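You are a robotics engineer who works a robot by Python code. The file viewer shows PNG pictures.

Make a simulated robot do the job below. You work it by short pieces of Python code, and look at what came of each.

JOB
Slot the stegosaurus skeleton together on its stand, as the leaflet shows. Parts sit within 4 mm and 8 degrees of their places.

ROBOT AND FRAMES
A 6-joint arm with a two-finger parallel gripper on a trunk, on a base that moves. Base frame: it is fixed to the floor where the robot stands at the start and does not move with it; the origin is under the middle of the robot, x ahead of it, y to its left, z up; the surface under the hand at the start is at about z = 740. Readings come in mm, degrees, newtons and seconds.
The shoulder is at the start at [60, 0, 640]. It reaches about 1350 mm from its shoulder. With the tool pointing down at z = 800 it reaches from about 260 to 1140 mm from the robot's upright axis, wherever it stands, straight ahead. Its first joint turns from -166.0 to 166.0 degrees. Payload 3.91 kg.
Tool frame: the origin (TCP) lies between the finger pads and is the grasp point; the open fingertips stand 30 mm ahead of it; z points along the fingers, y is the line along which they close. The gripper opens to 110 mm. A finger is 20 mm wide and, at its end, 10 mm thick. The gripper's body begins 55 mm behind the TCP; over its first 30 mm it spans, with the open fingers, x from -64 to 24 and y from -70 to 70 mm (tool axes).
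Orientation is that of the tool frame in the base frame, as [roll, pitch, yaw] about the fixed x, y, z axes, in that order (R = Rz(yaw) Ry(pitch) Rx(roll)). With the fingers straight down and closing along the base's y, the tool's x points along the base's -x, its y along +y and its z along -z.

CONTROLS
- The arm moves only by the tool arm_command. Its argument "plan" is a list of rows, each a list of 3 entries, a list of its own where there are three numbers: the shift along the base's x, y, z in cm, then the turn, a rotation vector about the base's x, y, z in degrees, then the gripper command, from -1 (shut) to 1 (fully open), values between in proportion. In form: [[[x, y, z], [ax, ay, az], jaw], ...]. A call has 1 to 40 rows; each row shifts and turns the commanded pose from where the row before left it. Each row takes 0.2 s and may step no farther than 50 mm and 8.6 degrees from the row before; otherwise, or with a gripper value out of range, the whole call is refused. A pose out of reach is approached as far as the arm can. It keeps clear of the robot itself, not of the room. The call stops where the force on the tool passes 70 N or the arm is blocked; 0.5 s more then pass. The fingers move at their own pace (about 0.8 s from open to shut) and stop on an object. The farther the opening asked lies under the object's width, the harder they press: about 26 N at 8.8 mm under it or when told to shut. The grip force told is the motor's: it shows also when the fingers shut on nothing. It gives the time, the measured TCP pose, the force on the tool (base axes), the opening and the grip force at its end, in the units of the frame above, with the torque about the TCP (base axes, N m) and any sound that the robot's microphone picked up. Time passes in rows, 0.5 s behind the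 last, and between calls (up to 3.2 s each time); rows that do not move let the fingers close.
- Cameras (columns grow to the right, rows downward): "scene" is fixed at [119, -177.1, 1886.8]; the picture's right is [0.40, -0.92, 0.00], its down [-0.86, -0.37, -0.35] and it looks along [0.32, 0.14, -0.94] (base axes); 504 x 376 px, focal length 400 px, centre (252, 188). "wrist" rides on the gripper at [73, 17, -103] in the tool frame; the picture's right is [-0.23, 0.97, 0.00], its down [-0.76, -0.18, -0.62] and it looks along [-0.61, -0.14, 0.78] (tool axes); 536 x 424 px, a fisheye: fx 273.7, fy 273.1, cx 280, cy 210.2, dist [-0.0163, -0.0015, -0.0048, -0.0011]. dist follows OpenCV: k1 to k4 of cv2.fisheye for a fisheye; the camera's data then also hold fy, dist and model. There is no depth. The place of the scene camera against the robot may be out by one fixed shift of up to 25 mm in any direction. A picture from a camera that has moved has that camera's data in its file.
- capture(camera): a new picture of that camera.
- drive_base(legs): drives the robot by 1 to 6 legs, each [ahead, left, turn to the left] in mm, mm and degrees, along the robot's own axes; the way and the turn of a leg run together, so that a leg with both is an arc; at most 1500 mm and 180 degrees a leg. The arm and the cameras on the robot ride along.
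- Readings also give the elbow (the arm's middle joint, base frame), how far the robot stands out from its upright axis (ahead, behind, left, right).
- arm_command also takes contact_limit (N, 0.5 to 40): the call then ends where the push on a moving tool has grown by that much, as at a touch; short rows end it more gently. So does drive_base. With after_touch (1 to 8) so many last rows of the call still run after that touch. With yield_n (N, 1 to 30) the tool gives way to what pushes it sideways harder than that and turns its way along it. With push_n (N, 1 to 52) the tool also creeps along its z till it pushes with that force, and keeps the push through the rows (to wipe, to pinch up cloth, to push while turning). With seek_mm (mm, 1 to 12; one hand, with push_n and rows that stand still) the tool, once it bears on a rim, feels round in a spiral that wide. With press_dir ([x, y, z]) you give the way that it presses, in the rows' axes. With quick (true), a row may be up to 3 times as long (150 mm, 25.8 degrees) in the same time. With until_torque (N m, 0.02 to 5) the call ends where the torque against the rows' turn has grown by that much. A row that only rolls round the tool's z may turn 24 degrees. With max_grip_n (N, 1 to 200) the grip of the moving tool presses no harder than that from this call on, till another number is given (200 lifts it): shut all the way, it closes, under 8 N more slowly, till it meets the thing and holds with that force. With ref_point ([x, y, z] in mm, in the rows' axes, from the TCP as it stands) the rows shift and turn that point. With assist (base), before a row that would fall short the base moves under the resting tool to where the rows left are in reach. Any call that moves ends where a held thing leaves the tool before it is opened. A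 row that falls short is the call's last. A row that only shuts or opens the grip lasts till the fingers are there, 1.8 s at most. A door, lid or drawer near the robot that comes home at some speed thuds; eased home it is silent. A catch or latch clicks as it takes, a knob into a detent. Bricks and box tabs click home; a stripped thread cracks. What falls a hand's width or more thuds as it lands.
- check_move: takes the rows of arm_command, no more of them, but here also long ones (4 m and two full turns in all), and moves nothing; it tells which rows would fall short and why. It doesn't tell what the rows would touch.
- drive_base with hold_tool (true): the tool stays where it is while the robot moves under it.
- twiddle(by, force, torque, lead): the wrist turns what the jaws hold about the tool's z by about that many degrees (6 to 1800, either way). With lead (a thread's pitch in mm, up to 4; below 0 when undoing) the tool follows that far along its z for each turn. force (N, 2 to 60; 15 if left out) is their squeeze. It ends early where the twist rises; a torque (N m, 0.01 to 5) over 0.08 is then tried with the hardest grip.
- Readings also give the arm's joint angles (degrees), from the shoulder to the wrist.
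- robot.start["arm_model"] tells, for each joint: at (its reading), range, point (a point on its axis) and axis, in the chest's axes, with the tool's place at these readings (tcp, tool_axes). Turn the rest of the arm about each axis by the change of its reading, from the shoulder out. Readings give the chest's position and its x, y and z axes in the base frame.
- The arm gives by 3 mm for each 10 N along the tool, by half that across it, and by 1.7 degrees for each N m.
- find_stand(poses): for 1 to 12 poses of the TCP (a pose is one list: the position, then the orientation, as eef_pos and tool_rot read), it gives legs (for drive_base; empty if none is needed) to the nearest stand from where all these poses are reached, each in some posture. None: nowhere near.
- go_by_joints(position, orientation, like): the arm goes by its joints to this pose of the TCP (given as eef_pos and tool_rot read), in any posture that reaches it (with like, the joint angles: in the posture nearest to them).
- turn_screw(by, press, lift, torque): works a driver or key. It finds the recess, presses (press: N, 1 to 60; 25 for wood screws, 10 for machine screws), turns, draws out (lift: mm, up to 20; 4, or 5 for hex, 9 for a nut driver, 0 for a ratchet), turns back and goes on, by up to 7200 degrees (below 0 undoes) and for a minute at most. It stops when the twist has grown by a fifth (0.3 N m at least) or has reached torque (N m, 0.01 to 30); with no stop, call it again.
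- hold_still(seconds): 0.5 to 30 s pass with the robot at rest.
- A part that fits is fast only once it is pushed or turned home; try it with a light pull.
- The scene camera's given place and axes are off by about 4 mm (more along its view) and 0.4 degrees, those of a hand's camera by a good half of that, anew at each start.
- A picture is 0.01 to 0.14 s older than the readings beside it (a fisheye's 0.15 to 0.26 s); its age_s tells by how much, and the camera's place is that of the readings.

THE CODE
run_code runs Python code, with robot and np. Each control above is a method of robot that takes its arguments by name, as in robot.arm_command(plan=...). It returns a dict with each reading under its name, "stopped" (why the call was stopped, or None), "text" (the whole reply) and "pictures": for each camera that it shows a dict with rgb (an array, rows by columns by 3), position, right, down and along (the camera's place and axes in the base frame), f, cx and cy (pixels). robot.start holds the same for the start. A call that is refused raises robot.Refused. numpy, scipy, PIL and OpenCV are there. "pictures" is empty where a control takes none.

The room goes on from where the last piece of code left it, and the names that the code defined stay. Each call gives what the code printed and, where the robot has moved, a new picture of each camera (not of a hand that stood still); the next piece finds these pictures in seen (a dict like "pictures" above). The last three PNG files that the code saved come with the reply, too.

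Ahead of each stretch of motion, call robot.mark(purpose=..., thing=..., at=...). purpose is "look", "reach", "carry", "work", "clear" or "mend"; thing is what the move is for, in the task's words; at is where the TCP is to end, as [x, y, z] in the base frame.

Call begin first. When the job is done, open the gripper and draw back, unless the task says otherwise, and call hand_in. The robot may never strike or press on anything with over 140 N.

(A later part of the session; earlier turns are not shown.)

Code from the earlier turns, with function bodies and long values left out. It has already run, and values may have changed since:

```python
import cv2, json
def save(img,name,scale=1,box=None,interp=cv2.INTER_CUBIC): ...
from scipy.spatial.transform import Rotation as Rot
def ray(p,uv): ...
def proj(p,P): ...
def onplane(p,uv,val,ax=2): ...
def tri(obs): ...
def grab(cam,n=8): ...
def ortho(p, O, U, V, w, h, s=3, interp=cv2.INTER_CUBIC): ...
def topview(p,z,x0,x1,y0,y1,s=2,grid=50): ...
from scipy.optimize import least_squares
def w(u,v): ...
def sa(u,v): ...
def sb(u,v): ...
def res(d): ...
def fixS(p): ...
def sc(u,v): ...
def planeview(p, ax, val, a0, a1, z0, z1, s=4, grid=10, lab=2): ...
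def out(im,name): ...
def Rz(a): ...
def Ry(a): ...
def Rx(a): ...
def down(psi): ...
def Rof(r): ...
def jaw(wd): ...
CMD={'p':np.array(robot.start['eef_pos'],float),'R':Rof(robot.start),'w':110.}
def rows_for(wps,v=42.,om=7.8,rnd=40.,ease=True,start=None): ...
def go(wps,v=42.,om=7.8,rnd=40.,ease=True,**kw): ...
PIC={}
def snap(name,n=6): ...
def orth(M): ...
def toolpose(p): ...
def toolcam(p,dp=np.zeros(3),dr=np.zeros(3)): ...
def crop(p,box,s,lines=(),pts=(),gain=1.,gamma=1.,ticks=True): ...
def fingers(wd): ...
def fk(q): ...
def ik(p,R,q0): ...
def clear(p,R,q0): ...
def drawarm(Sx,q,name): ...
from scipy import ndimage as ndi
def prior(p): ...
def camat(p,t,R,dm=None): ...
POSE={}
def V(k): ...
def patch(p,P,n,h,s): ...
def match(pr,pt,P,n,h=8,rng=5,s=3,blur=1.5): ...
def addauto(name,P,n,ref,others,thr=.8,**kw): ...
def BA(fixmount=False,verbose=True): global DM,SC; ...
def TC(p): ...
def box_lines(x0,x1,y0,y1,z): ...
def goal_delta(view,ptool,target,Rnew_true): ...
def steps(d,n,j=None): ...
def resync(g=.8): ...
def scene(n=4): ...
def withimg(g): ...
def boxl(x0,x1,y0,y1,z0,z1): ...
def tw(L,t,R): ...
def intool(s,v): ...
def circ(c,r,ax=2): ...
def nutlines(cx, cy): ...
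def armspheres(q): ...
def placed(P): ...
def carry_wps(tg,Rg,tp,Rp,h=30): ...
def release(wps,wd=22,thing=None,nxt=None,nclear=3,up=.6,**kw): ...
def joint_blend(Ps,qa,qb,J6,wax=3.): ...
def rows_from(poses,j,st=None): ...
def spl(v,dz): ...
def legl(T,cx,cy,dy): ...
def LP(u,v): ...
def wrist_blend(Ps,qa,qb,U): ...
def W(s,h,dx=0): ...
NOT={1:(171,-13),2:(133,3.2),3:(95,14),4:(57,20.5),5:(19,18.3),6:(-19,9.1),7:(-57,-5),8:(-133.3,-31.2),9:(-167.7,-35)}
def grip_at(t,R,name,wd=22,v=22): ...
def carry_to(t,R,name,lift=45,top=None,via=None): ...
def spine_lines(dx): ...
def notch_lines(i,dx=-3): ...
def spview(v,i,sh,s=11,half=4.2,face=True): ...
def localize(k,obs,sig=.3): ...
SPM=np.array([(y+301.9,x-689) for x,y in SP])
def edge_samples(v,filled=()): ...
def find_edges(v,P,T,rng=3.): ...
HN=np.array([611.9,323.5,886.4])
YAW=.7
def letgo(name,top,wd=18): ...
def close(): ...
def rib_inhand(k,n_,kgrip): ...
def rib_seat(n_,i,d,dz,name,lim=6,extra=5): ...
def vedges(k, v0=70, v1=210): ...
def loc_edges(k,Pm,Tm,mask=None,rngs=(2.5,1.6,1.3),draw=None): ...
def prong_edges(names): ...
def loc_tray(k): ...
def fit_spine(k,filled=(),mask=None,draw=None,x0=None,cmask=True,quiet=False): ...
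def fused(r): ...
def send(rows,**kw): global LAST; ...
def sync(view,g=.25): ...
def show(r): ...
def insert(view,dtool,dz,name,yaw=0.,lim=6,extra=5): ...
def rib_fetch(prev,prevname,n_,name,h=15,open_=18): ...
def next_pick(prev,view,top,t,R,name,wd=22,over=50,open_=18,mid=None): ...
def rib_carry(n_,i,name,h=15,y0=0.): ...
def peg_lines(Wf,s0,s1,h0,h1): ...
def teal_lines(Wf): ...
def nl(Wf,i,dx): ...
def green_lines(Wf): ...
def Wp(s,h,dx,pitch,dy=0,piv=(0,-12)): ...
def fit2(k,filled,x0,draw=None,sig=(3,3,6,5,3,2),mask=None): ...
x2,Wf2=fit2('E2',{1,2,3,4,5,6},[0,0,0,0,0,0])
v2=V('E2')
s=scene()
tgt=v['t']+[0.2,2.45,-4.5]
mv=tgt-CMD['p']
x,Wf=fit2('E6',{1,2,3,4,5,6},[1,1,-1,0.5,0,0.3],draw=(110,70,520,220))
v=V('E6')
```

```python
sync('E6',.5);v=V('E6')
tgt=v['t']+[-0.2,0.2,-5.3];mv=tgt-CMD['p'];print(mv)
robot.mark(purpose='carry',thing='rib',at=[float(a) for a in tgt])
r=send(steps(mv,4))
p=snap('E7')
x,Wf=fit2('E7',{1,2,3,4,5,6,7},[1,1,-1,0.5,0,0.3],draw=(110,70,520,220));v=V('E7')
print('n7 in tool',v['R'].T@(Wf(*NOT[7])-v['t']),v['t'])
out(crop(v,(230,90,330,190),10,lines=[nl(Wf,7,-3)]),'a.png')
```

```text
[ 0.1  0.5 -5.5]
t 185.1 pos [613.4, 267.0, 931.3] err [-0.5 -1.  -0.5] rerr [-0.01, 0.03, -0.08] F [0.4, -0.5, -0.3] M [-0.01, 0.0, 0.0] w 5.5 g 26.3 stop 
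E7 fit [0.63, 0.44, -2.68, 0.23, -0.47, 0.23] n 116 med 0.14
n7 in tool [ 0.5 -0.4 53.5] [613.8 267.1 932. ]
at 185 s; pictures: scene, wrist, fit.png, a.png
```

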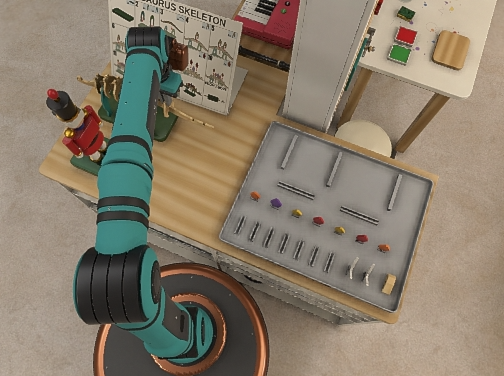

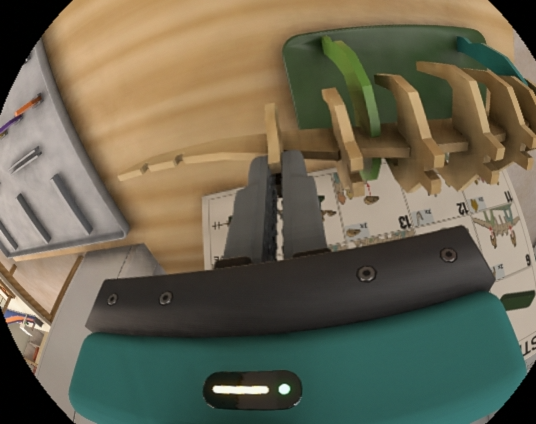

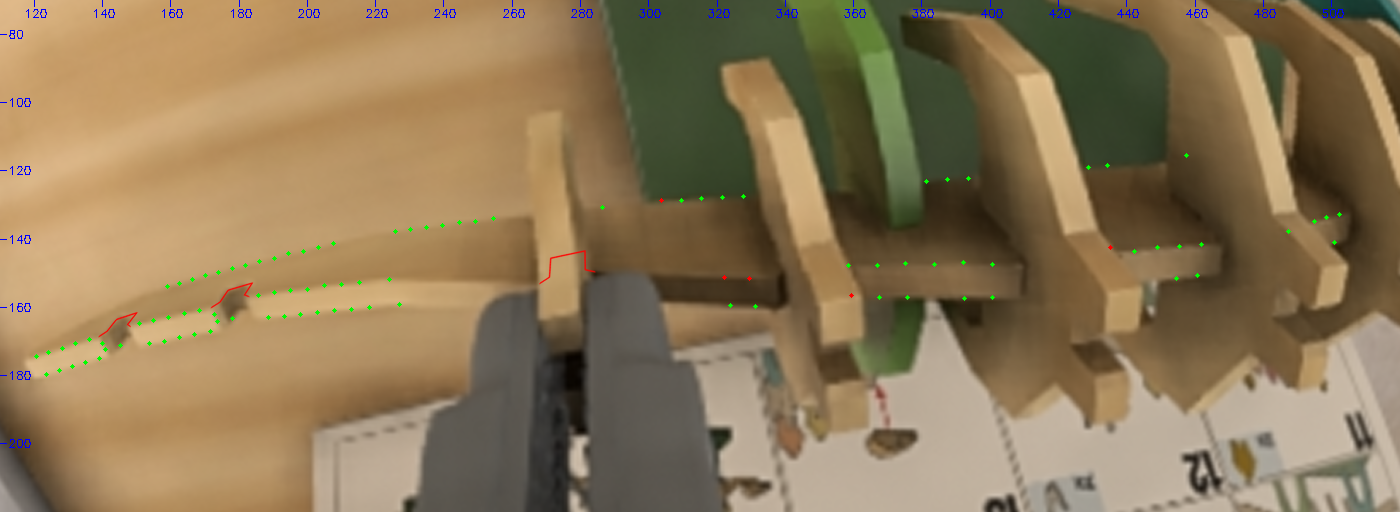

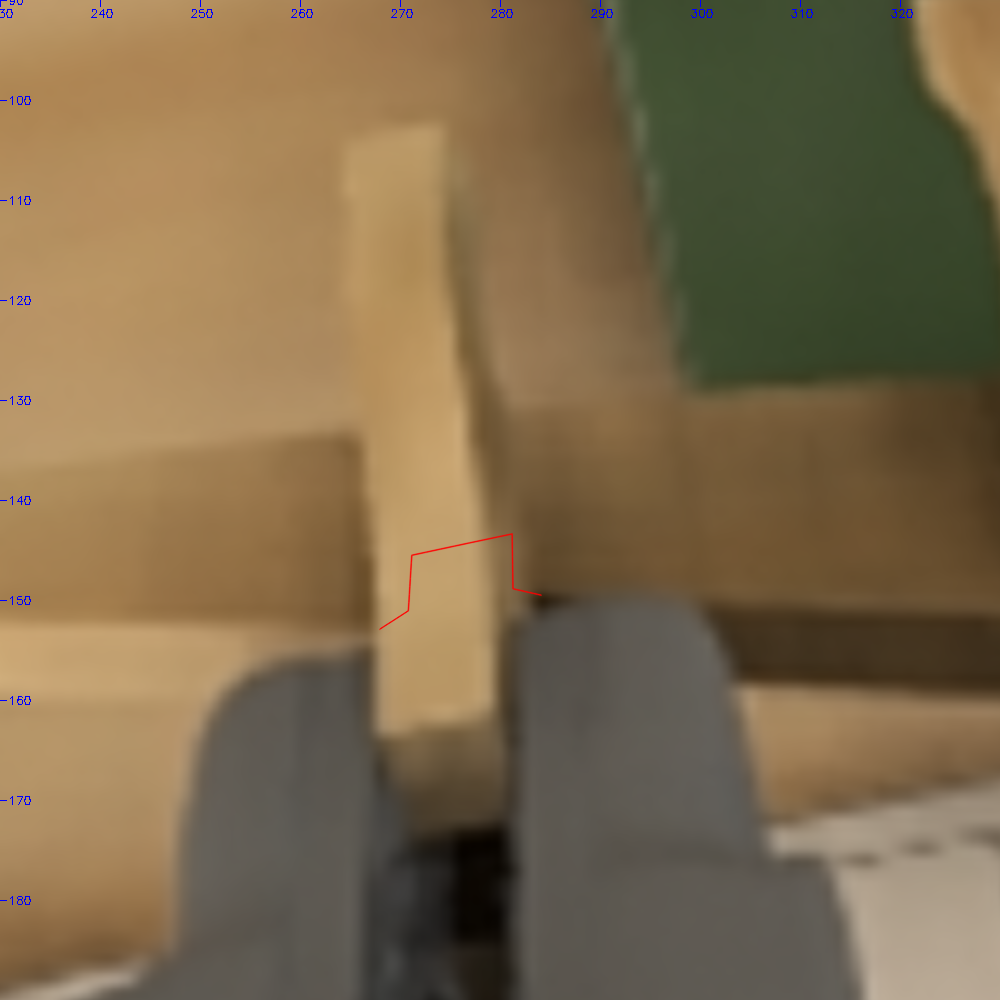

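```python
for k in PIC:
    v=V(k);print(k,v['position'].round(0).tolist(),k in POSE,end=' | ')
print()
ims=[]
for k in ['teal0','teal1','green0','green1','sp0','sp1']:
    ims.append(PIC[k]['rgb'])
out(np.vstack([np.hstack(ims[:3]),np.hstack(ims[3:])]),'a.png')
ims=[PIC[k]['rgb'] for k in ['C0','C1','A0','F1','G1','E1']]
out(np.vstack([np.hstack(ims[:3]),np.hstack(ims[3:])]),'b.png')
```

```text
teal0 [588.0, -91.0, 1042.0] True | start [521.0, 14.0, 1143.0] True | teal1 [586.0, -88.0, 970.0] True | teal2 [585.0, -88.0, 969.0] False | teal3 [541.0, 516.0, 1018.0] True | teal4 [538.0, 491.0, 996.0] True | teal5 [538.0, 494.0, 990.0] True | teal6 [538.0, 492.0, 985.0] False | teal7 [538.0, 492.0, 973.0] True | teal8 [538.0, 492.0, 972.0] False | green0 [584.0, -291.0, 1025.0] True | green1 [539.0, 338.0, 1017.0] True | green2 [541.0, 338.0, 1008.0] False | green3 [540.0, 341.0, 1006.0] False | green4 [540.0, 341.0, 992.0] True | sp0 [705.0, -328.0, 940.0] True | sp1 [710.0, -320.0, 898.0] True | sp2 [710.0, -322.0, 898.0] False | sp3 [711.0, -322.0, 927.0] False | sp4 [478.0, 305.0, 957.0] True | sp5 [477.0, 304.0, 924.0] False | sp6 [478.0, 302.0, 905.0] False | sp7 [477.0, 302.0, 906.0] False | spfree [451.0, 295.0, 924.0] False | C0 [331.0, -124.0, 994.0] True | C1 [330.0, -121.0, 956.0] True | C2 [539.0, 399.0, 1084.0] False | C3 [537.0, 397.0, 1056.0] False | A0 [329.0, -31.0, 945.0] True | A1 [331.0, -31.0, 945.0] True | A2 [539.0, 435.0, 1076.0] False | A3 [536.0, 435.0, 1048.0] False | F1 [330.0, -261.0, 947.0] True | F2 [539.0, 360.0, 1082.0] False | F3 [538.0, 357.0, 1054.0] False | F4 [538.0, 357.0, 1054.0] False | D1 [330.0, -168.0, 934.0] True | D2 [537.0, 474.0, 1064.0] False | D3 [537.0, 474.0, 1038.0] False | G1 [330.0, -306.0, 934.0] True | G2 [537.0, 321.0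, 1072.0] False | G3 [538.0, 323.0, 1044.0] False | G4 [540.0, 320.0, 1055.0] False | G5 [538.0, 325.0, 1055.0] False | G6 [538.0, 323.0, 1044.0] False | B1 [330.0, -76.0, 928.0] True | B2 [536.0, 513.0, 1051.0] False | B3 [536.0, 511.0, 1027.0] False | E1 [331.0, -216.0, 928.0] False | E2 [539.0, 281.0, 1058.0] False | E3 [540.0, 280.0, 1035.0] False | E4 [540.0, 280.0, 1035.0] False | E5 [540.0, 281.0, 1044.0] False | E6 [540.0, 284.0, 1039.0] False | E7 [540.0, 283.0, 1034.0] False |
at 185 s; pictures: a.png, b.png
```

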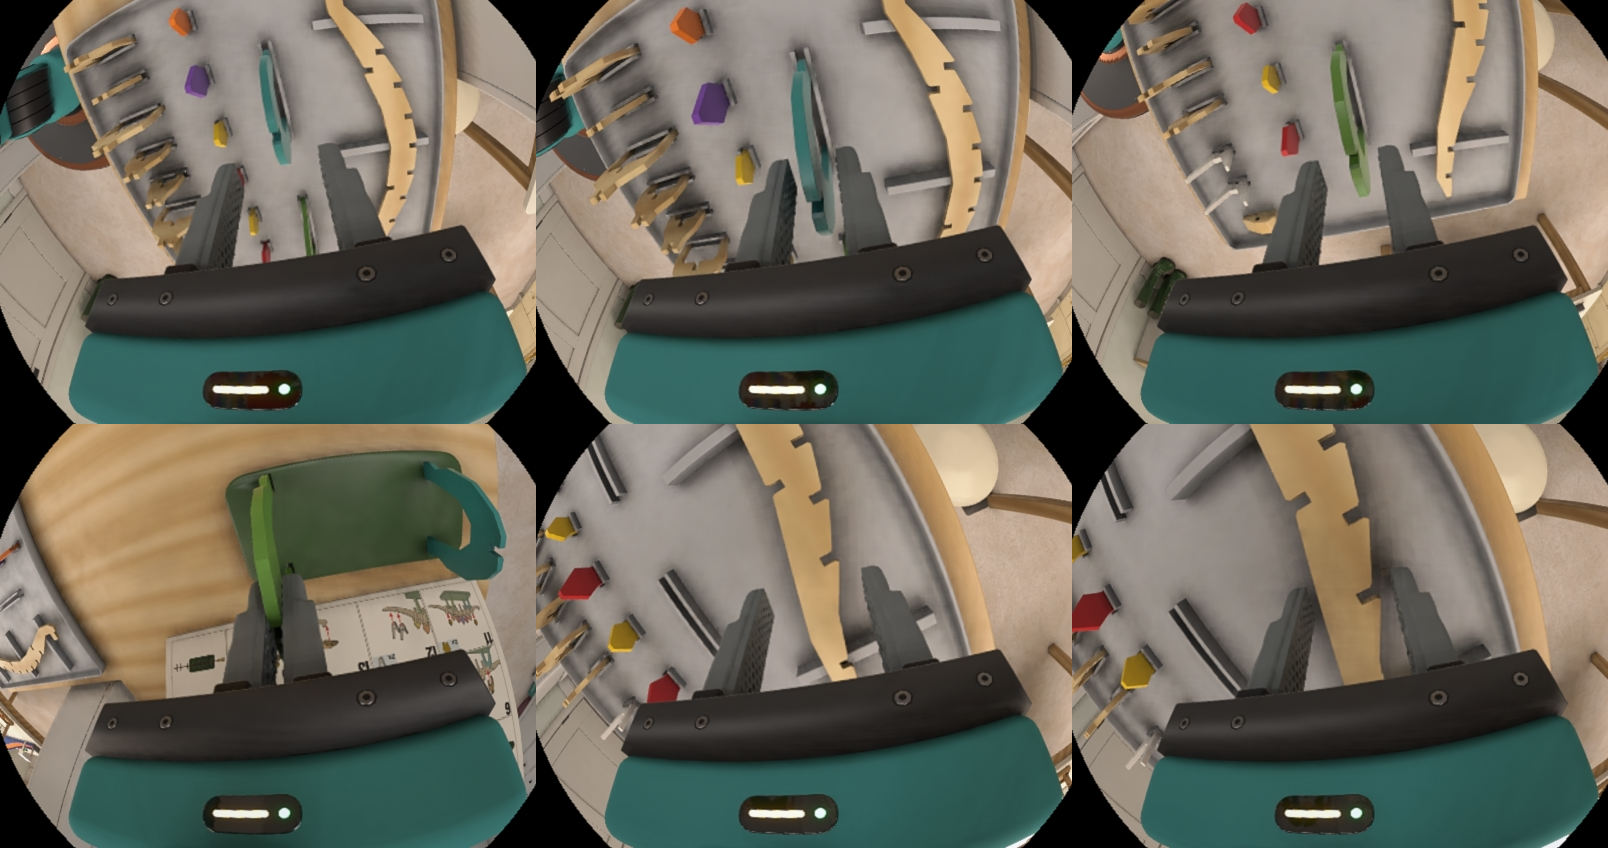

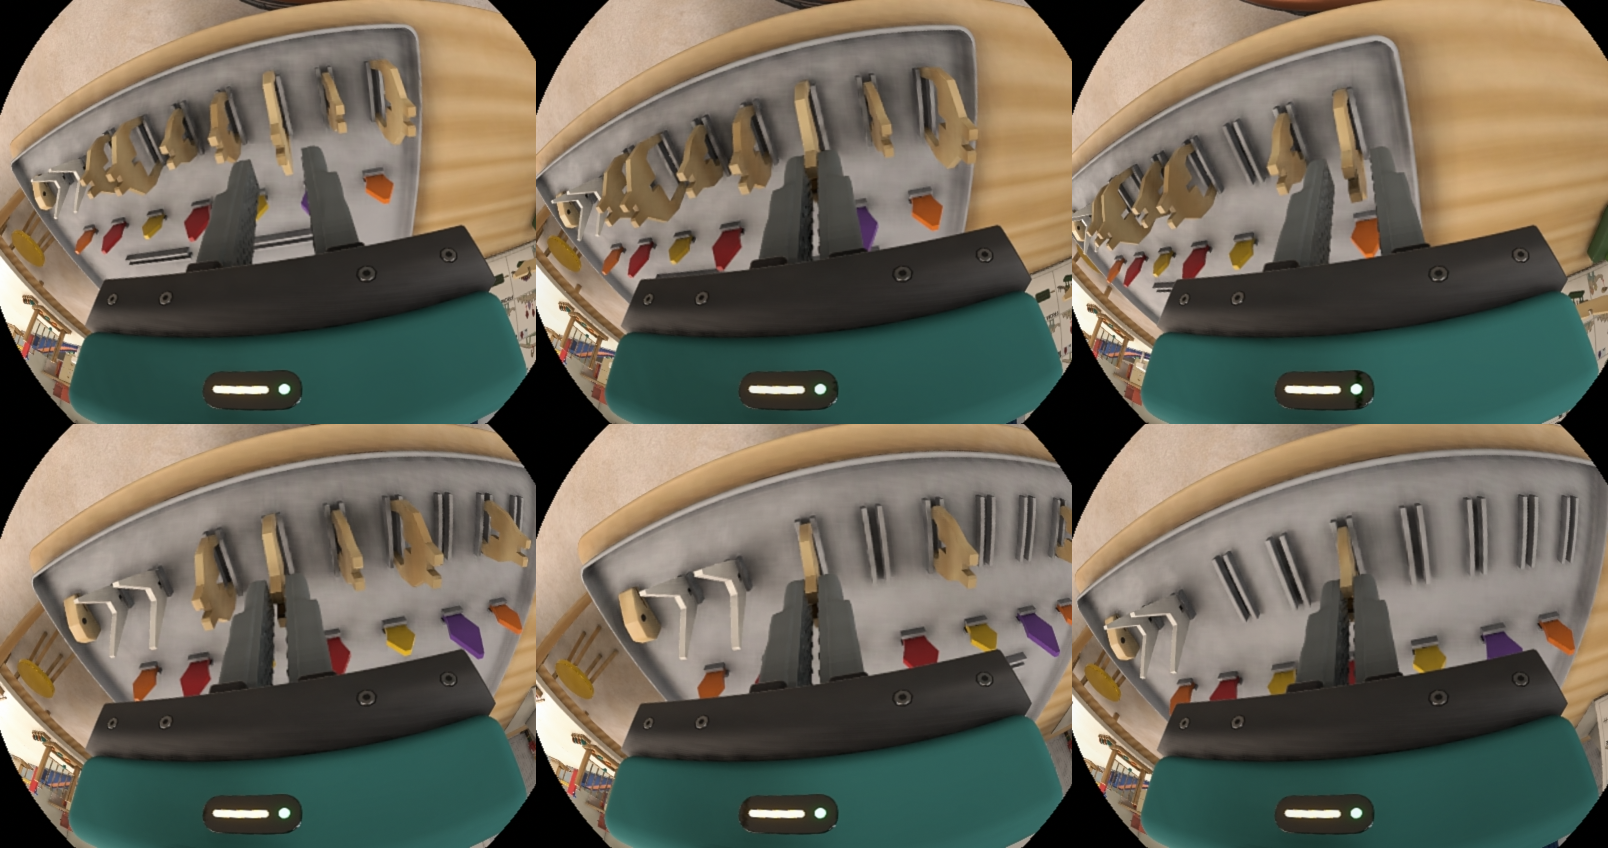

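```python
def pv(k,val,a0,a1,s=3,z0=740,z1=825): 
    im=planeview(V(k),0,val,a0,a1,z0,z1,s);cv2.putText(im,k,(40,30),0,.6,(255,255,255),2);return im
out(np.vstack([pv('C0',493,-490,-20),pv('C1',493,-490,-20),pv('F1',493,-490,-20),pv('G1',493,-490,-20)]),'a.png')
out(np.vstack([pv('teal0',499,-490,-20),pv('teal1',499,-490,-20),pv('green0',499,-490,-20),pv('sp0',499,-490,-20)]),'b.png')
```

```text
at 185 s; pictures: a.png, b.png
```

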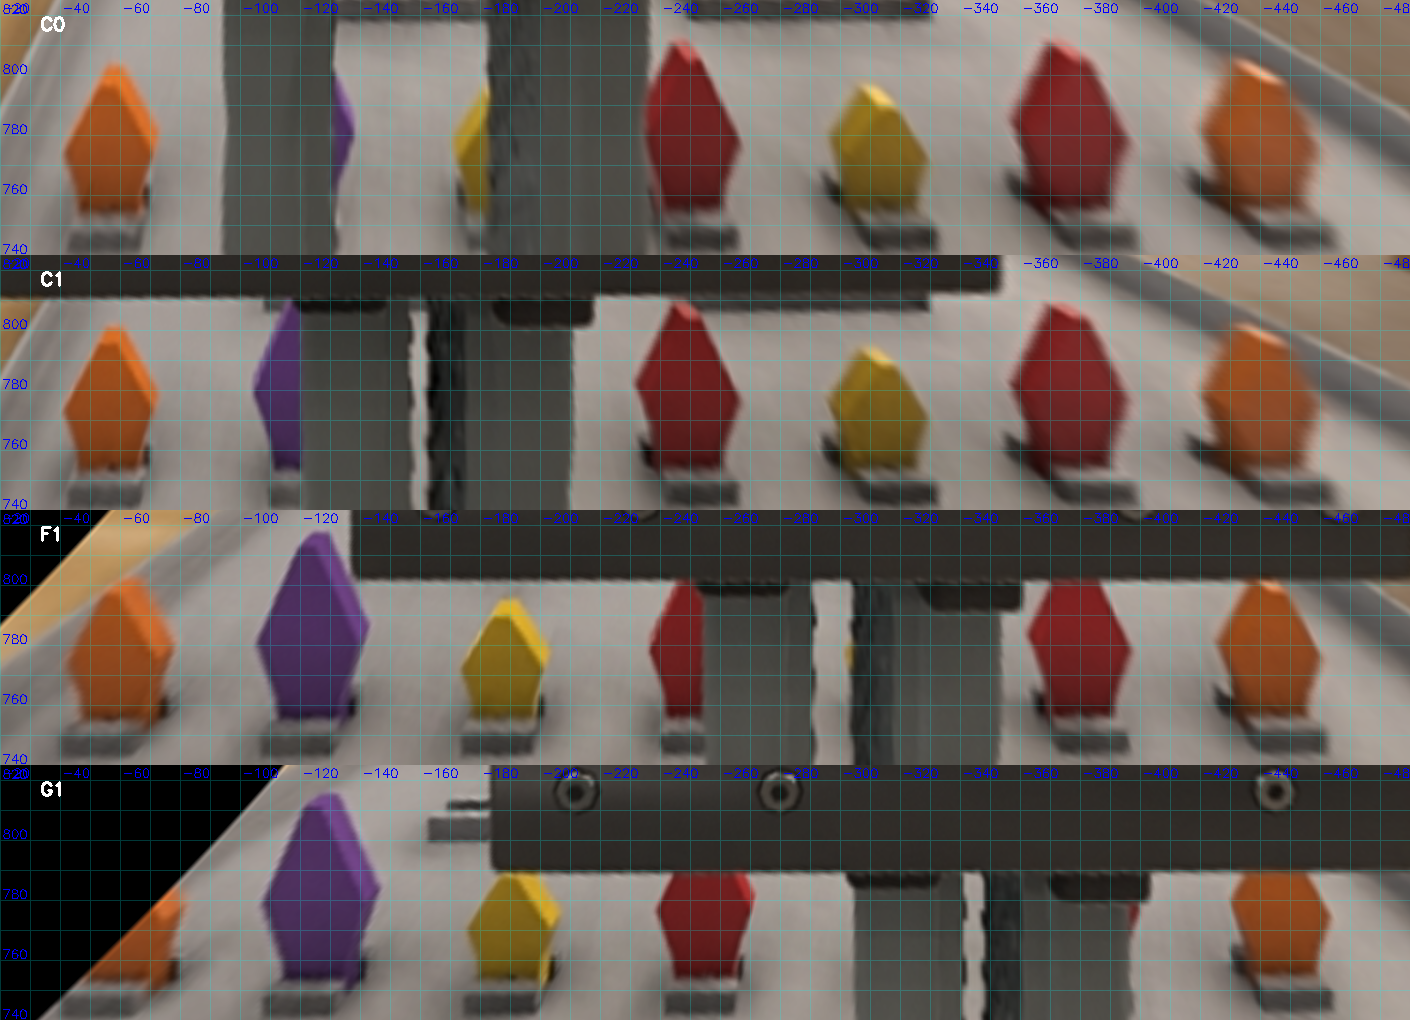

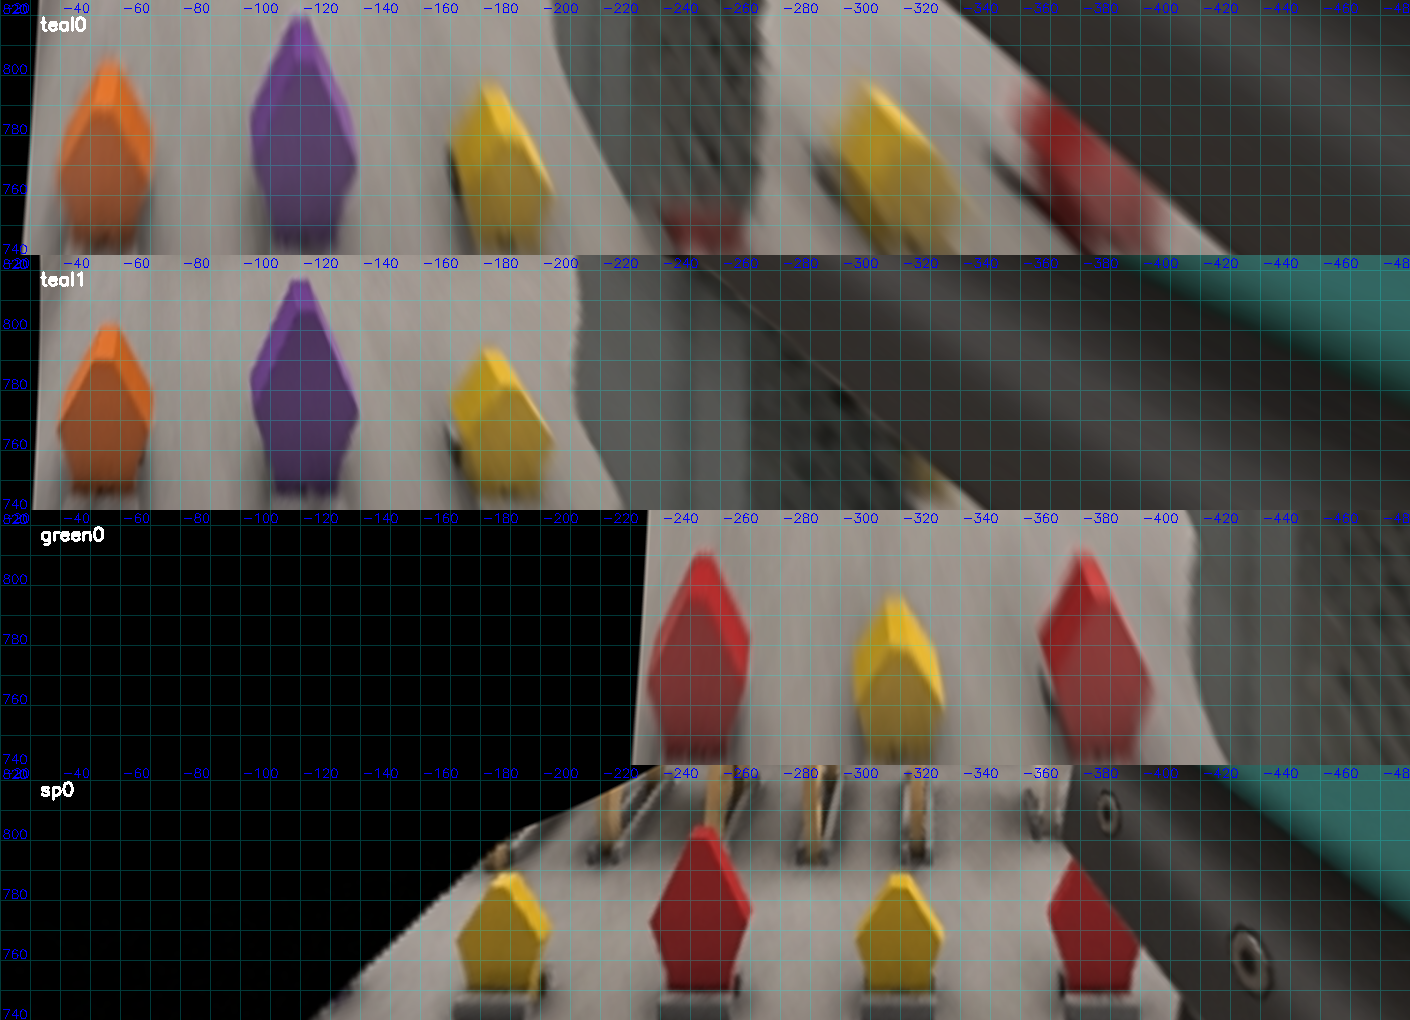

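```python
from scipy.spatial import ConvexHull
def pl_poly(sh):
    wb,wm,hm,wt,H=sh
    return np.array([(-wb,0),(wb,0),(wm,hm),(wt,H),(-wt,H),(-wm,hm)])
def pl_verts(c,sh,R=np.eye(3)):
    P=pl_poly(sh);return np.array([c+R@np.array([dx,a,b]) for dx in(-3,3) for a,b in P])
def sil_samples(v,Vs,zmin=None):
    q=proj(v,Vs);h=ConvexHull(q).vertices;S=[]
    for i,j in zip(h,np.roll(h,-1)):
        L=np.linalg.norm(q[i]-q[j]);n=int(L/2.5)
        if n<1: continue
        for u in (np.arange(n)+.5)/n:
            if min(u,1-u)*L<1.3: continue
            P=Vs[i]*(1-u)+Vs[j]*u
            if zmin is not None and P[2]<zmin: continue
            t=(q[j]-q[i])/L;S.append((i,j,u,t[1],-t[0]))
    return np.array(S)
def chroma(v):
    f=v['f32'].astype(np.float32);g=f.mean(2,keepdims=True);return f,g
def sil_meas(v,Vs,S,rng=3.):
    I=S[:,0].astype(int);J=S[:,1].astype(int);u=S[:,2:3];P=Vs[I]*(1-u)+Vs[J]*u;q=proj(v,P);n=S[:,3:5]
    g=np.arange(-rng-2,rng+2.01,.25);uv=(q[:,None]+g[None,:,None]*n[:,None]).astype(np.float32)
    pr=cv2.remap(v['f32'].astype(np.float32),uv[...,0],uv[...,1],cv2.INTER_CUBIC)
    sat=(pr.max(2)-pr.min(2))/(pr.max(2)+1)
    ins=pr[:,:4].mean(1);outs=pr[:,-4:].mean(1)
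    G=np.linalg.norm(pr[:,8:]-pr[:,:-8],axis=2)*(sat[:,:-8]-sat[:,8:]>0.03);gg=g[4:-4];G=ndi.gaussian_filter1d(G,1.5,axis=1)
    i=np.argmax(G,1);ok=(i>0)&(i<len(gg)-1)&(sat[:,:4].mean(1)>.38)&(sat[:,-4:].mean(1)<.25)&(outs.mean(1)>105)
    return q+n*gg[i][:,None],ok
PL={'O1':['orange',496,-55],'P':['purple',496,-120],'Y1':['yellow',496,-185],'R1':['red',496,-250],'Y2':['yellow',496,-315],'R2':['red',496,-380],'O2':['orange',496,-445]}
SH={'purple':[9,17,32,2.5,66],'red':[9,16,28,2.5,57],'orange':[9,15,24,2.5,50],'yellow':[9,14,21,2.5,43]}
views=['start','teal0','teal1','green0','sp0','sp1','C0','C1','A0','A1','F1','D1','G1','B1']
names=list(PL);cols=list(SH);Z0=746.5
def pack(): return np.r_[[PL[n][1] for n in names],[PL[n][2] for n in names],np.ravel([SH[c] for c in cols])]
def unpack(x):
    return {n:(np.array([x[i],x[7+i],Z0]),x[14+5*cols.index(PL[n][0]):19+5*cols.index(PL[n][0])]) for i,n in enumerate(names)}
x=pack();x00=x.copy();VV={k:V(k) for k in views}
for rng in (4,3,2,2):
    M=[];U=unpack(x)
    for n in names:
        Vs=pl_verts(*U[n])
        for k in views:
            v=VV[k];q=proj(v,Vs)
            if (q[:,0].min()<5)or(q[:,0].max()>530)or(q[:,1].min()<3)or q[:,1].max()>300 or ((Vs[0]-v['position'])@v['along']<20): continue
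            S=sil_samples(v,Vs,762)
            if len(S)==0: continue
            uv,ok=sil_meas(v,Vs,S,rng)
            if ok.sum()>3: M.append((n,k,S[ok],uv[ok]))
    def res(x,sep=False):
        U=unpack(x);R_=[]
        for n,k,S,uv in M:
            Vs=pl_verts(*U[n]);u=S[:,2:3];P=Vs[S[:,0].astype(int)]*(1-u)+Vs[S[:,1].astype(int)]*u
            R_.append(((proj(VV[k],P)-uv)*S[:,3:5]).sum(1))
        return R_ if sep else np.r_[np.concatenate(R_)/.5,(x-x00)/5]
    x=least_squares(res,x,loss='soft_l1').x
U=unpack(x)
for n in names: print(n,U[n][0].round(2).tolist(),np.round(U[n][1],2).tolist(),[(k,len(S),round(float(np.median(np.abs(e))),1)) for (m,k,S,uv),e in zip(M,res(x,True)) if m==n])
```

```text
O1 [498.0, -54.94, 746.5] [5.53, 15.04, 23.91, 2.93, 46.9] [('start', 9, 0.5), ('teal0', 18, 0.2), ('teal1', 21, 0.2), ('C0', 22, 0.2), ('C1', 25, 0.2), ('A0', 13, 1.5), ('F1', 16, 0.3), ('D1', 13, 0.0), ('B1', 8, 0.5)]
P [498.56, -120.6, 746.5] [6.33, 16.8, 29.76, 2.66, 63.91] [('start', 10, 0.3), ('teal0', 17, 0.2), ('teal1', 33, 0.3), ('C1', 12, 0.3), ('A1', 9, 1.3), ('F1', 26, 0.6), ('D1', 12, 0.2), ('G1', 33, 0.3)]
Y1 [498.53, -186.82, 746.5] [5.83, 13.92, 20.89, 3.95, 36.75] [('start', 6, 0.3), ('teal0', 11, 0.0), ('teal1', 18, 0.3), ('sp0', 11, 0.3), ('C0', 7, 0.2), ('A0', 14, 0.1), ('A1', 13, 1.7), ('F1', 15, 0.8), ('G1', 10, 0.3), ('B1', 8, 0.2)]
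R1 [499.03, -253.23, 746.5] [6.83, 16.09, 27.34, 3.13, 53.35] [('start', 10, 0.3), ('sp0', 18, 0.2), ('C0', 10, 0.2), ('C1', 24, 0.3), ('A0', 16, 0.1), ('A1', 17, 1.5), ('F1', 10, 1.5), ('D1', 4, 0.2), ('G1', 11, 0.3), ('B1', 9, 0.0)]
Y2 [498.83, -319.13, 746.5] [5.83, 13.92, 20.89, 3.95, 36.75] [('start', 7, 0.5), ('teal0', 10, 0.3), ('green0', 14, 0.5), ('sp0', 17, 0.8), ('sp1', 15, 0.3), ('C0', 12, 0.1), ('C1', 13, 0.3), ('A0', 13, 0.0), ('A1', 13, 1.5), ('D1', 12, 0.1), ('B1', 9, 0.0)]
R2 [498.92, -384.85, 746.5] [6.83, 16.09, 27.34, 3.13, 53.35] [('teal0', 6, 0.1), ('green0', 18, 0.1), ('sp0', 13, 0.3), ('C0', 18, 0.2), ('C1', 18, 0.2), ('A0', 17, 0.2), ('A1', 13, 1.3), ('F1', 20, 1.0), ('D1', 9, 0.0), ('B1', 18, 0.2)]
O2 [499.19, -450.99, 746.5] [5.53, 15.04, 23.91, 2.93, 46.9] [('C0', 11, 0.2), ('C1', 8, 0.3), ('A0', 8, 0.1), ('A1', 9, 1.3), ('F1', 16, 0.9), ('D1', 11, 0.3), ('G1', 10, 0.5), ('B1', 7, 0.5)]
at 185 s; pictures: none, as the robot has not moved
```

```python
PLP={n:np.array([498.4+0.0018*(-U[n][0][1]-55),U[n][0][1],746.5]) for n in names};PSH={n:U[n][1].copy() for n in names}
PLP['P'][1]=-120.8;PLP['Y1'][1]=-186.9;PLP['R1'][1]=-253.0;PLP['Y2'][1]=-319.0;PLP['R2'][1]=-385.0
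print(down(-90).round(2))
t=PLP['P']+[0,0,56]
c=CMD['p'].copy()
r=next_pick('rib','E7',966,t,down(-90),'purple plate',wd=22,over=55,open_=17,mid=[(np.array([585,c[1]-125,960]),down(-38),22)])
p=snap('P0')
out(crop(V('P0'),(130,20,430,260),4,lines=[np.vstack([pl_verts(PLP[n],PSH[n])[6:],pl_verts(PLP[n],PSH[n])[6:7]]) for n in ['O1','P','Y1']]),'a.png')
```

```text
[[-0.  1.  0.]
 [ 1.  0.  0.]
 [ 0.  0. -1.]]
t 185.7 pos [613.9, 267.4, 932.8] err [ 0.  -0.3  0.5] rerr [0.0, 0.14, -0.07] F [0.4, 1.1, 0.6] M [0.0, 0.01, 0.03] w 17.3 g 0.0 stop 
t 190.4 pos [497.4, -121.3, 803.7] err [-1.1 -0.5  1.2] rerr [0.1, 0.1, -0.2] F [0.2, 0.6, 0.2] M [-0.01, -0.03, 0.01] w 22.8 g 0.2 stop
at 190 s; pictures: scene, wrist, a.png
```

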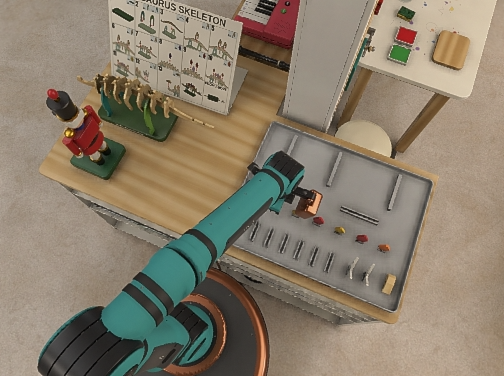

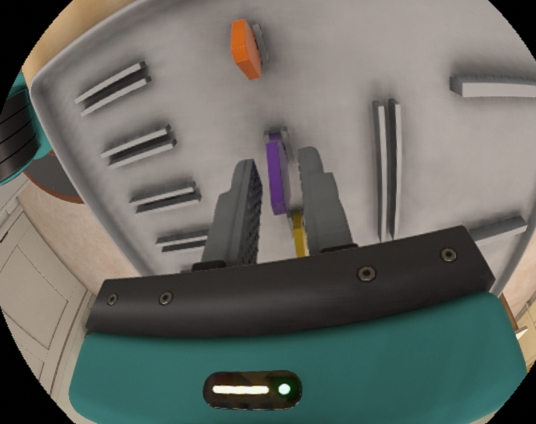

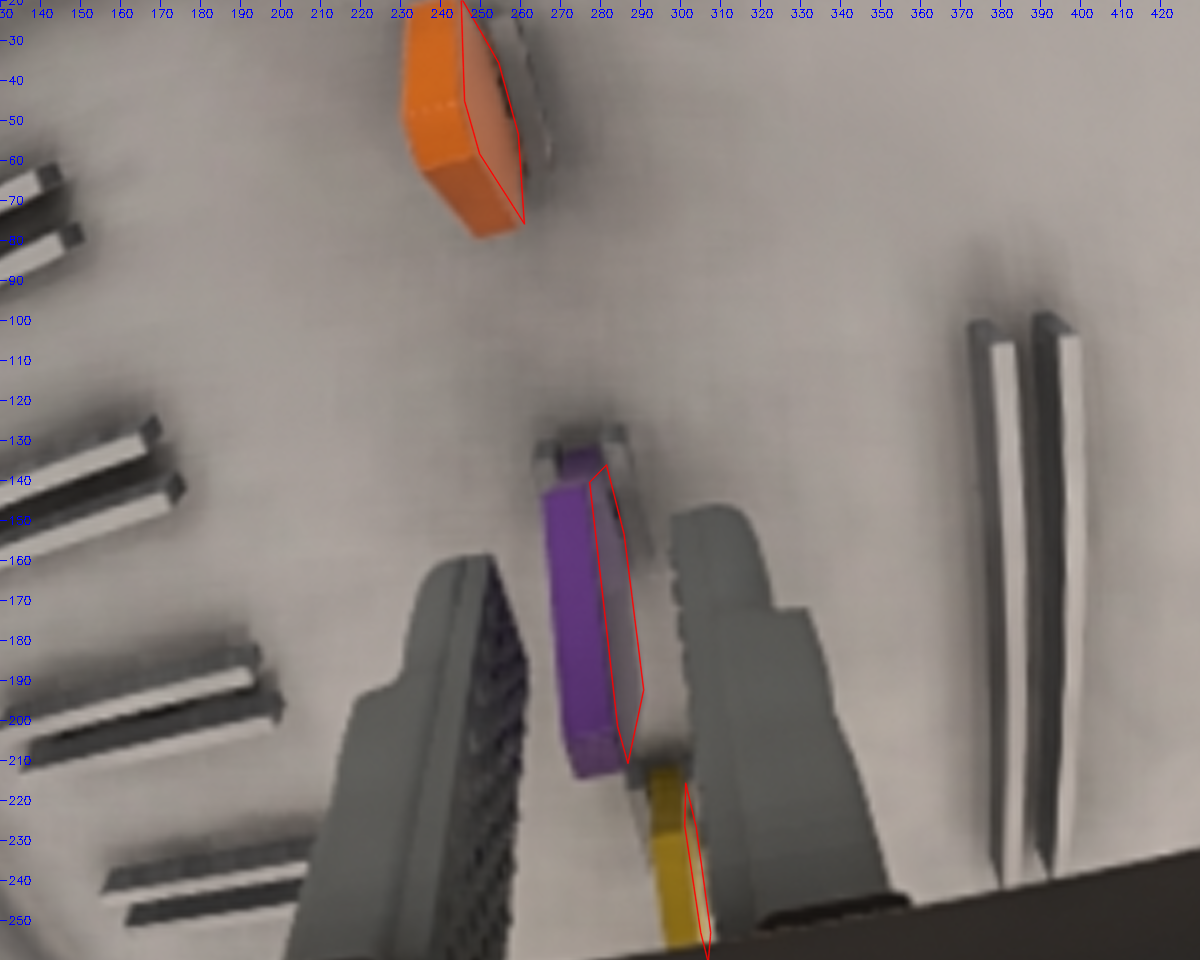

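```python
r=send(steps([0,0,0],1,-1));p=snap('P1')
def plines(c,sh,R=np.eye(3)):
    Vs=pl_verts(c,sh,R);return [np.vstack([Vs[6:],Vs[6:7]])]+[Vs[[i,i+6]] for i in (1,2,3,4)]
v=V('P1');print(v['t'],v['R'].T@(PLP['P']-v['t']))
a=crop(V('P0'),(250,115,310,225),9);b=crop(v,(250,115,310,225),9,lines=plines(PLP['P'],PSH['P']));c_=crop(v,(250,115,310,225),9)
out(np.hstack([a,b,c_]),'a.png')
```

```text
t 191.1 pos [496.9, -120.7, 801.1] err [-1.4  0.2 -1.6] rerr [0.09, -0.01, -0.18] F [1.2, -0.7, 0.8] M [-0.02, -0.06, 0.02] w 5.4 g 26.3 stop 
[ 498.3 -120.2  802.1] [-0.7  0.3 55.6]
at 191 s; pictures: scene, wrist, a.png
```

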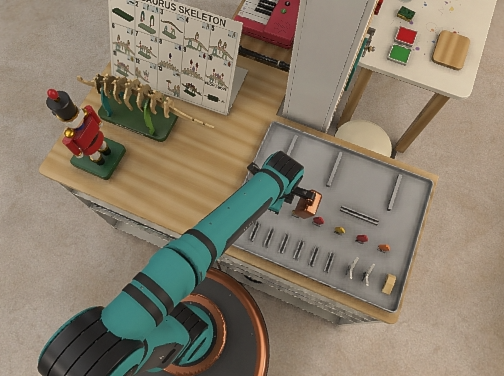

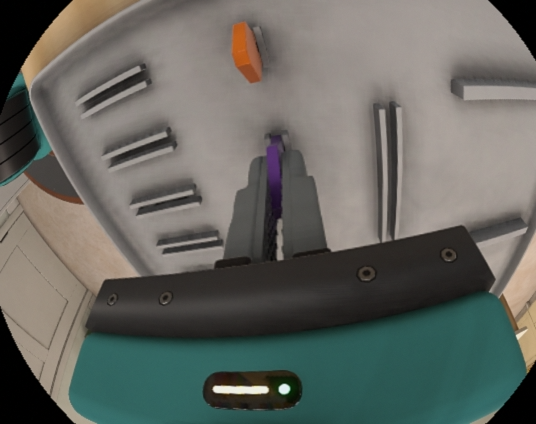

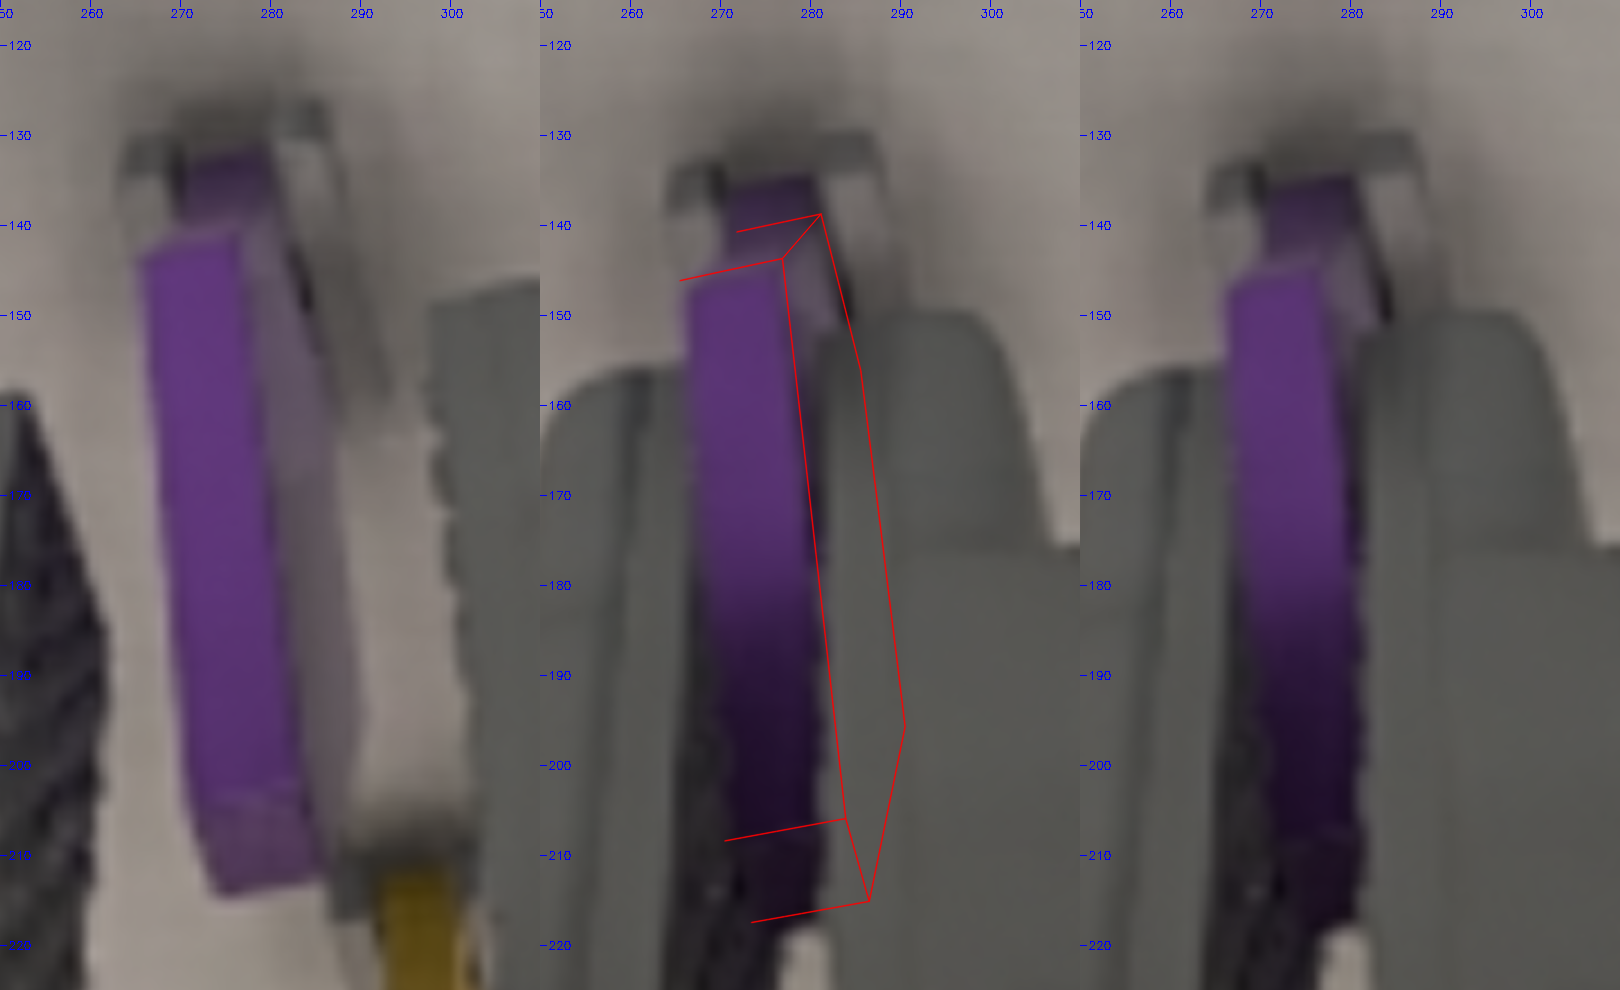

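```python
RT={i:W(NOT[i][0],NOT[i][1]+33.5) for i in range(1,8)}
print({i:RT[i].round(1).tolist() for i in RT})
RP=down(-90+YAW)
t=RT[4]+[0.2,1.8,55.6+8]
r=carry_to(t,RP,'purple plate',lift=75,top=1022,via=np.array([585,170,1005]))
p=snap('P2');v=V('P2')
def prong_lines(c,R=None):
    R=Rz(YAW) if R is None else R
    return [np.array([c+R@np.array([sg*a,b,0]) for a,b in[(4.9,-3),(11.1,-3),(11.1,3),(4.9,3),(4.9,-3)]]) for sg in(-1,1)]
out(crop(v,(200,0,350,240),5,lines=sum([prong_lines(RT[i]) for i in RT],[])),'a.png')
out(np.hstack([crop(v,(240,105,310,175),10,lines=prong_lines(RT[4])),crop(v,(240,105,310,175),10)]),'b.png')
```

```text
{1: [609.8, 494.5, 906.9], 2: [610.3, 456.5, 923.1], 3: [610.7, 418.5, 933.9], 4: [611.2, 380.5, 940.4], 5: [611.7, 342.5, 938.2], 6: [612.1, 304.5, 929.0], 7: [612.6, 266.5, 914.9]}
t 196.3 pos [610.8, 381.6, 1002.0] err [-0.6 -0.7 -2. ] rerr [-0.0, 0.3, 0.1] F [0.5, 0.2, 0.1] M [-0.02, -0.01, 0.01] w 5.3 g 26.3 stop
at 196 s; pictures: scene, wrist, a.png, b.png
```

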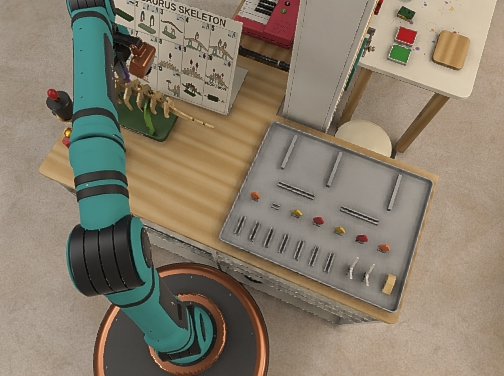

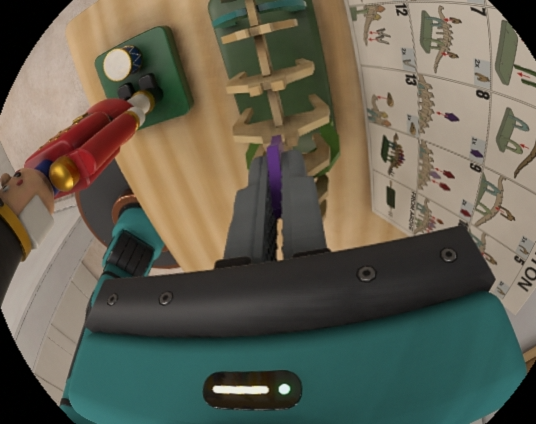

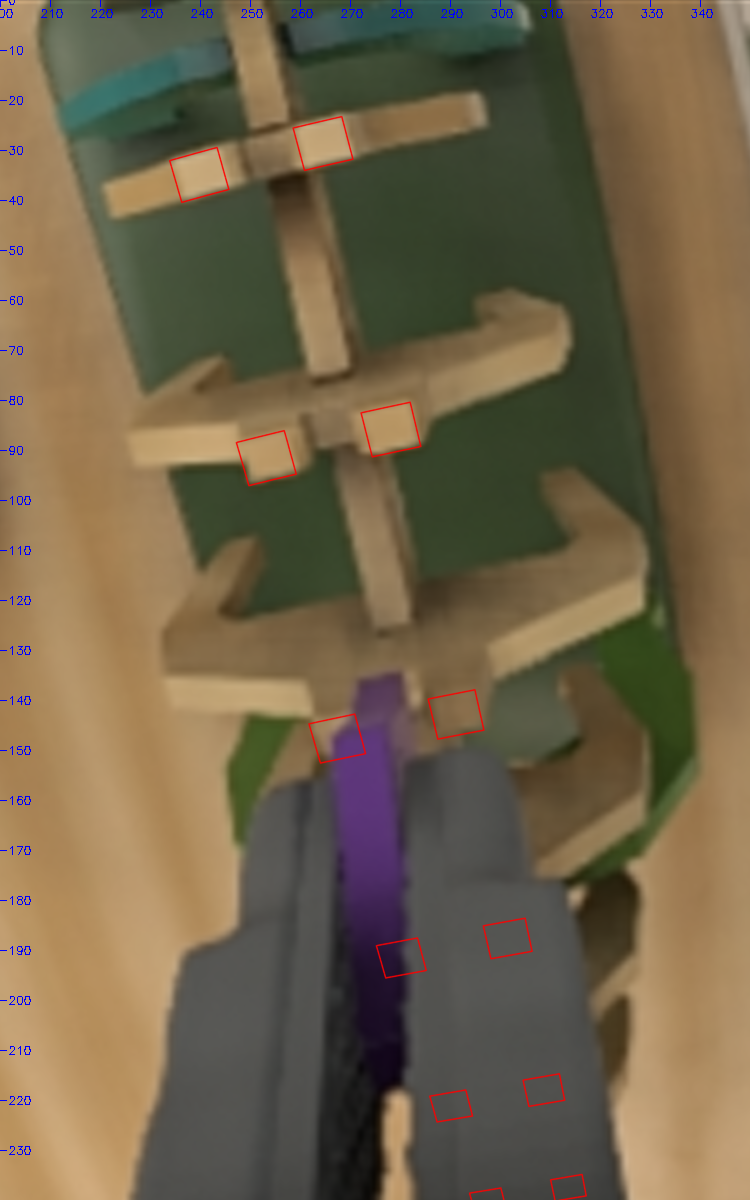

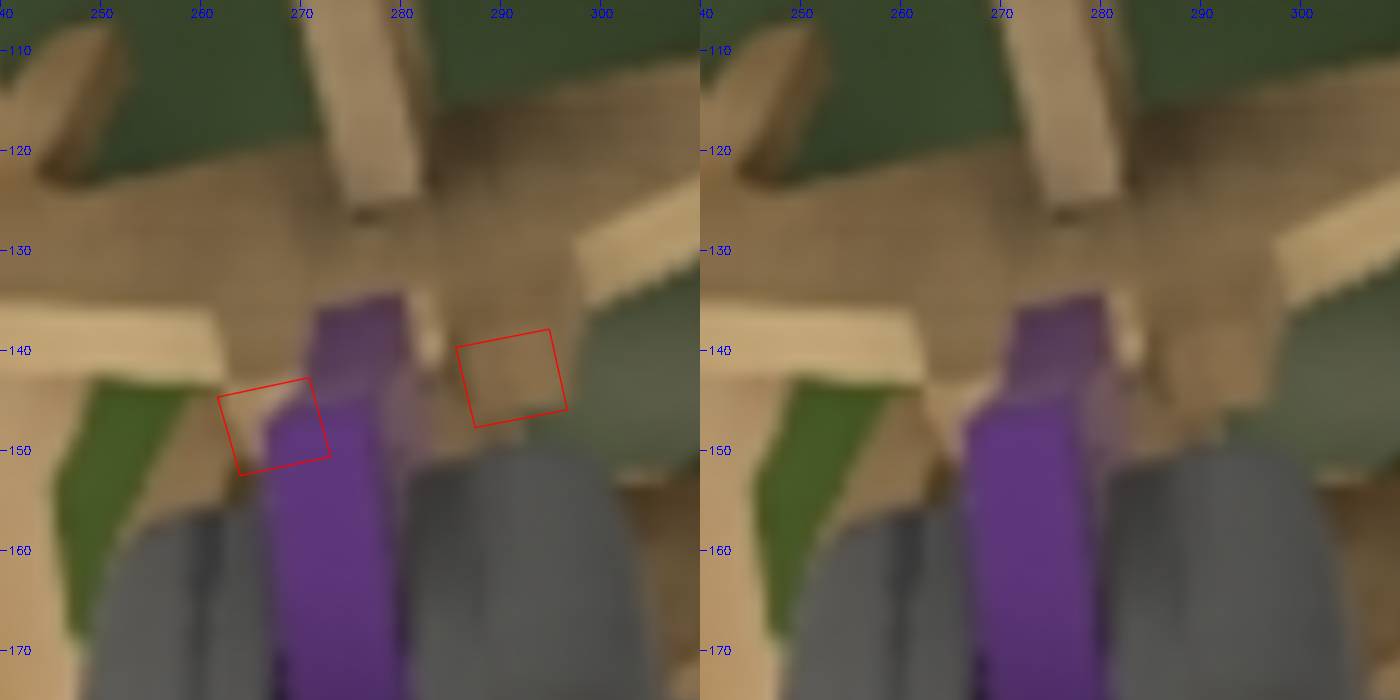

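```python
v=V('P2')
im=[planeview(v,1,RT[4][1]+3+.7,565,657,890,950,8),planeview(v,1,RT[3][1]+3,565,657,884,944,8)]
out(np.hstack(im),'a.png')
tc=TC(PIC['P2'])
print(onplane(tc,[(275.6,134.9)],55.6),onplane(tc,[(271.3,145.7)],55.6-29.8))
```

```text
[[ 9.   0.5 55.6]] [[15.8  0.2 25.8]]
at 196 s; pictures: a.png
```

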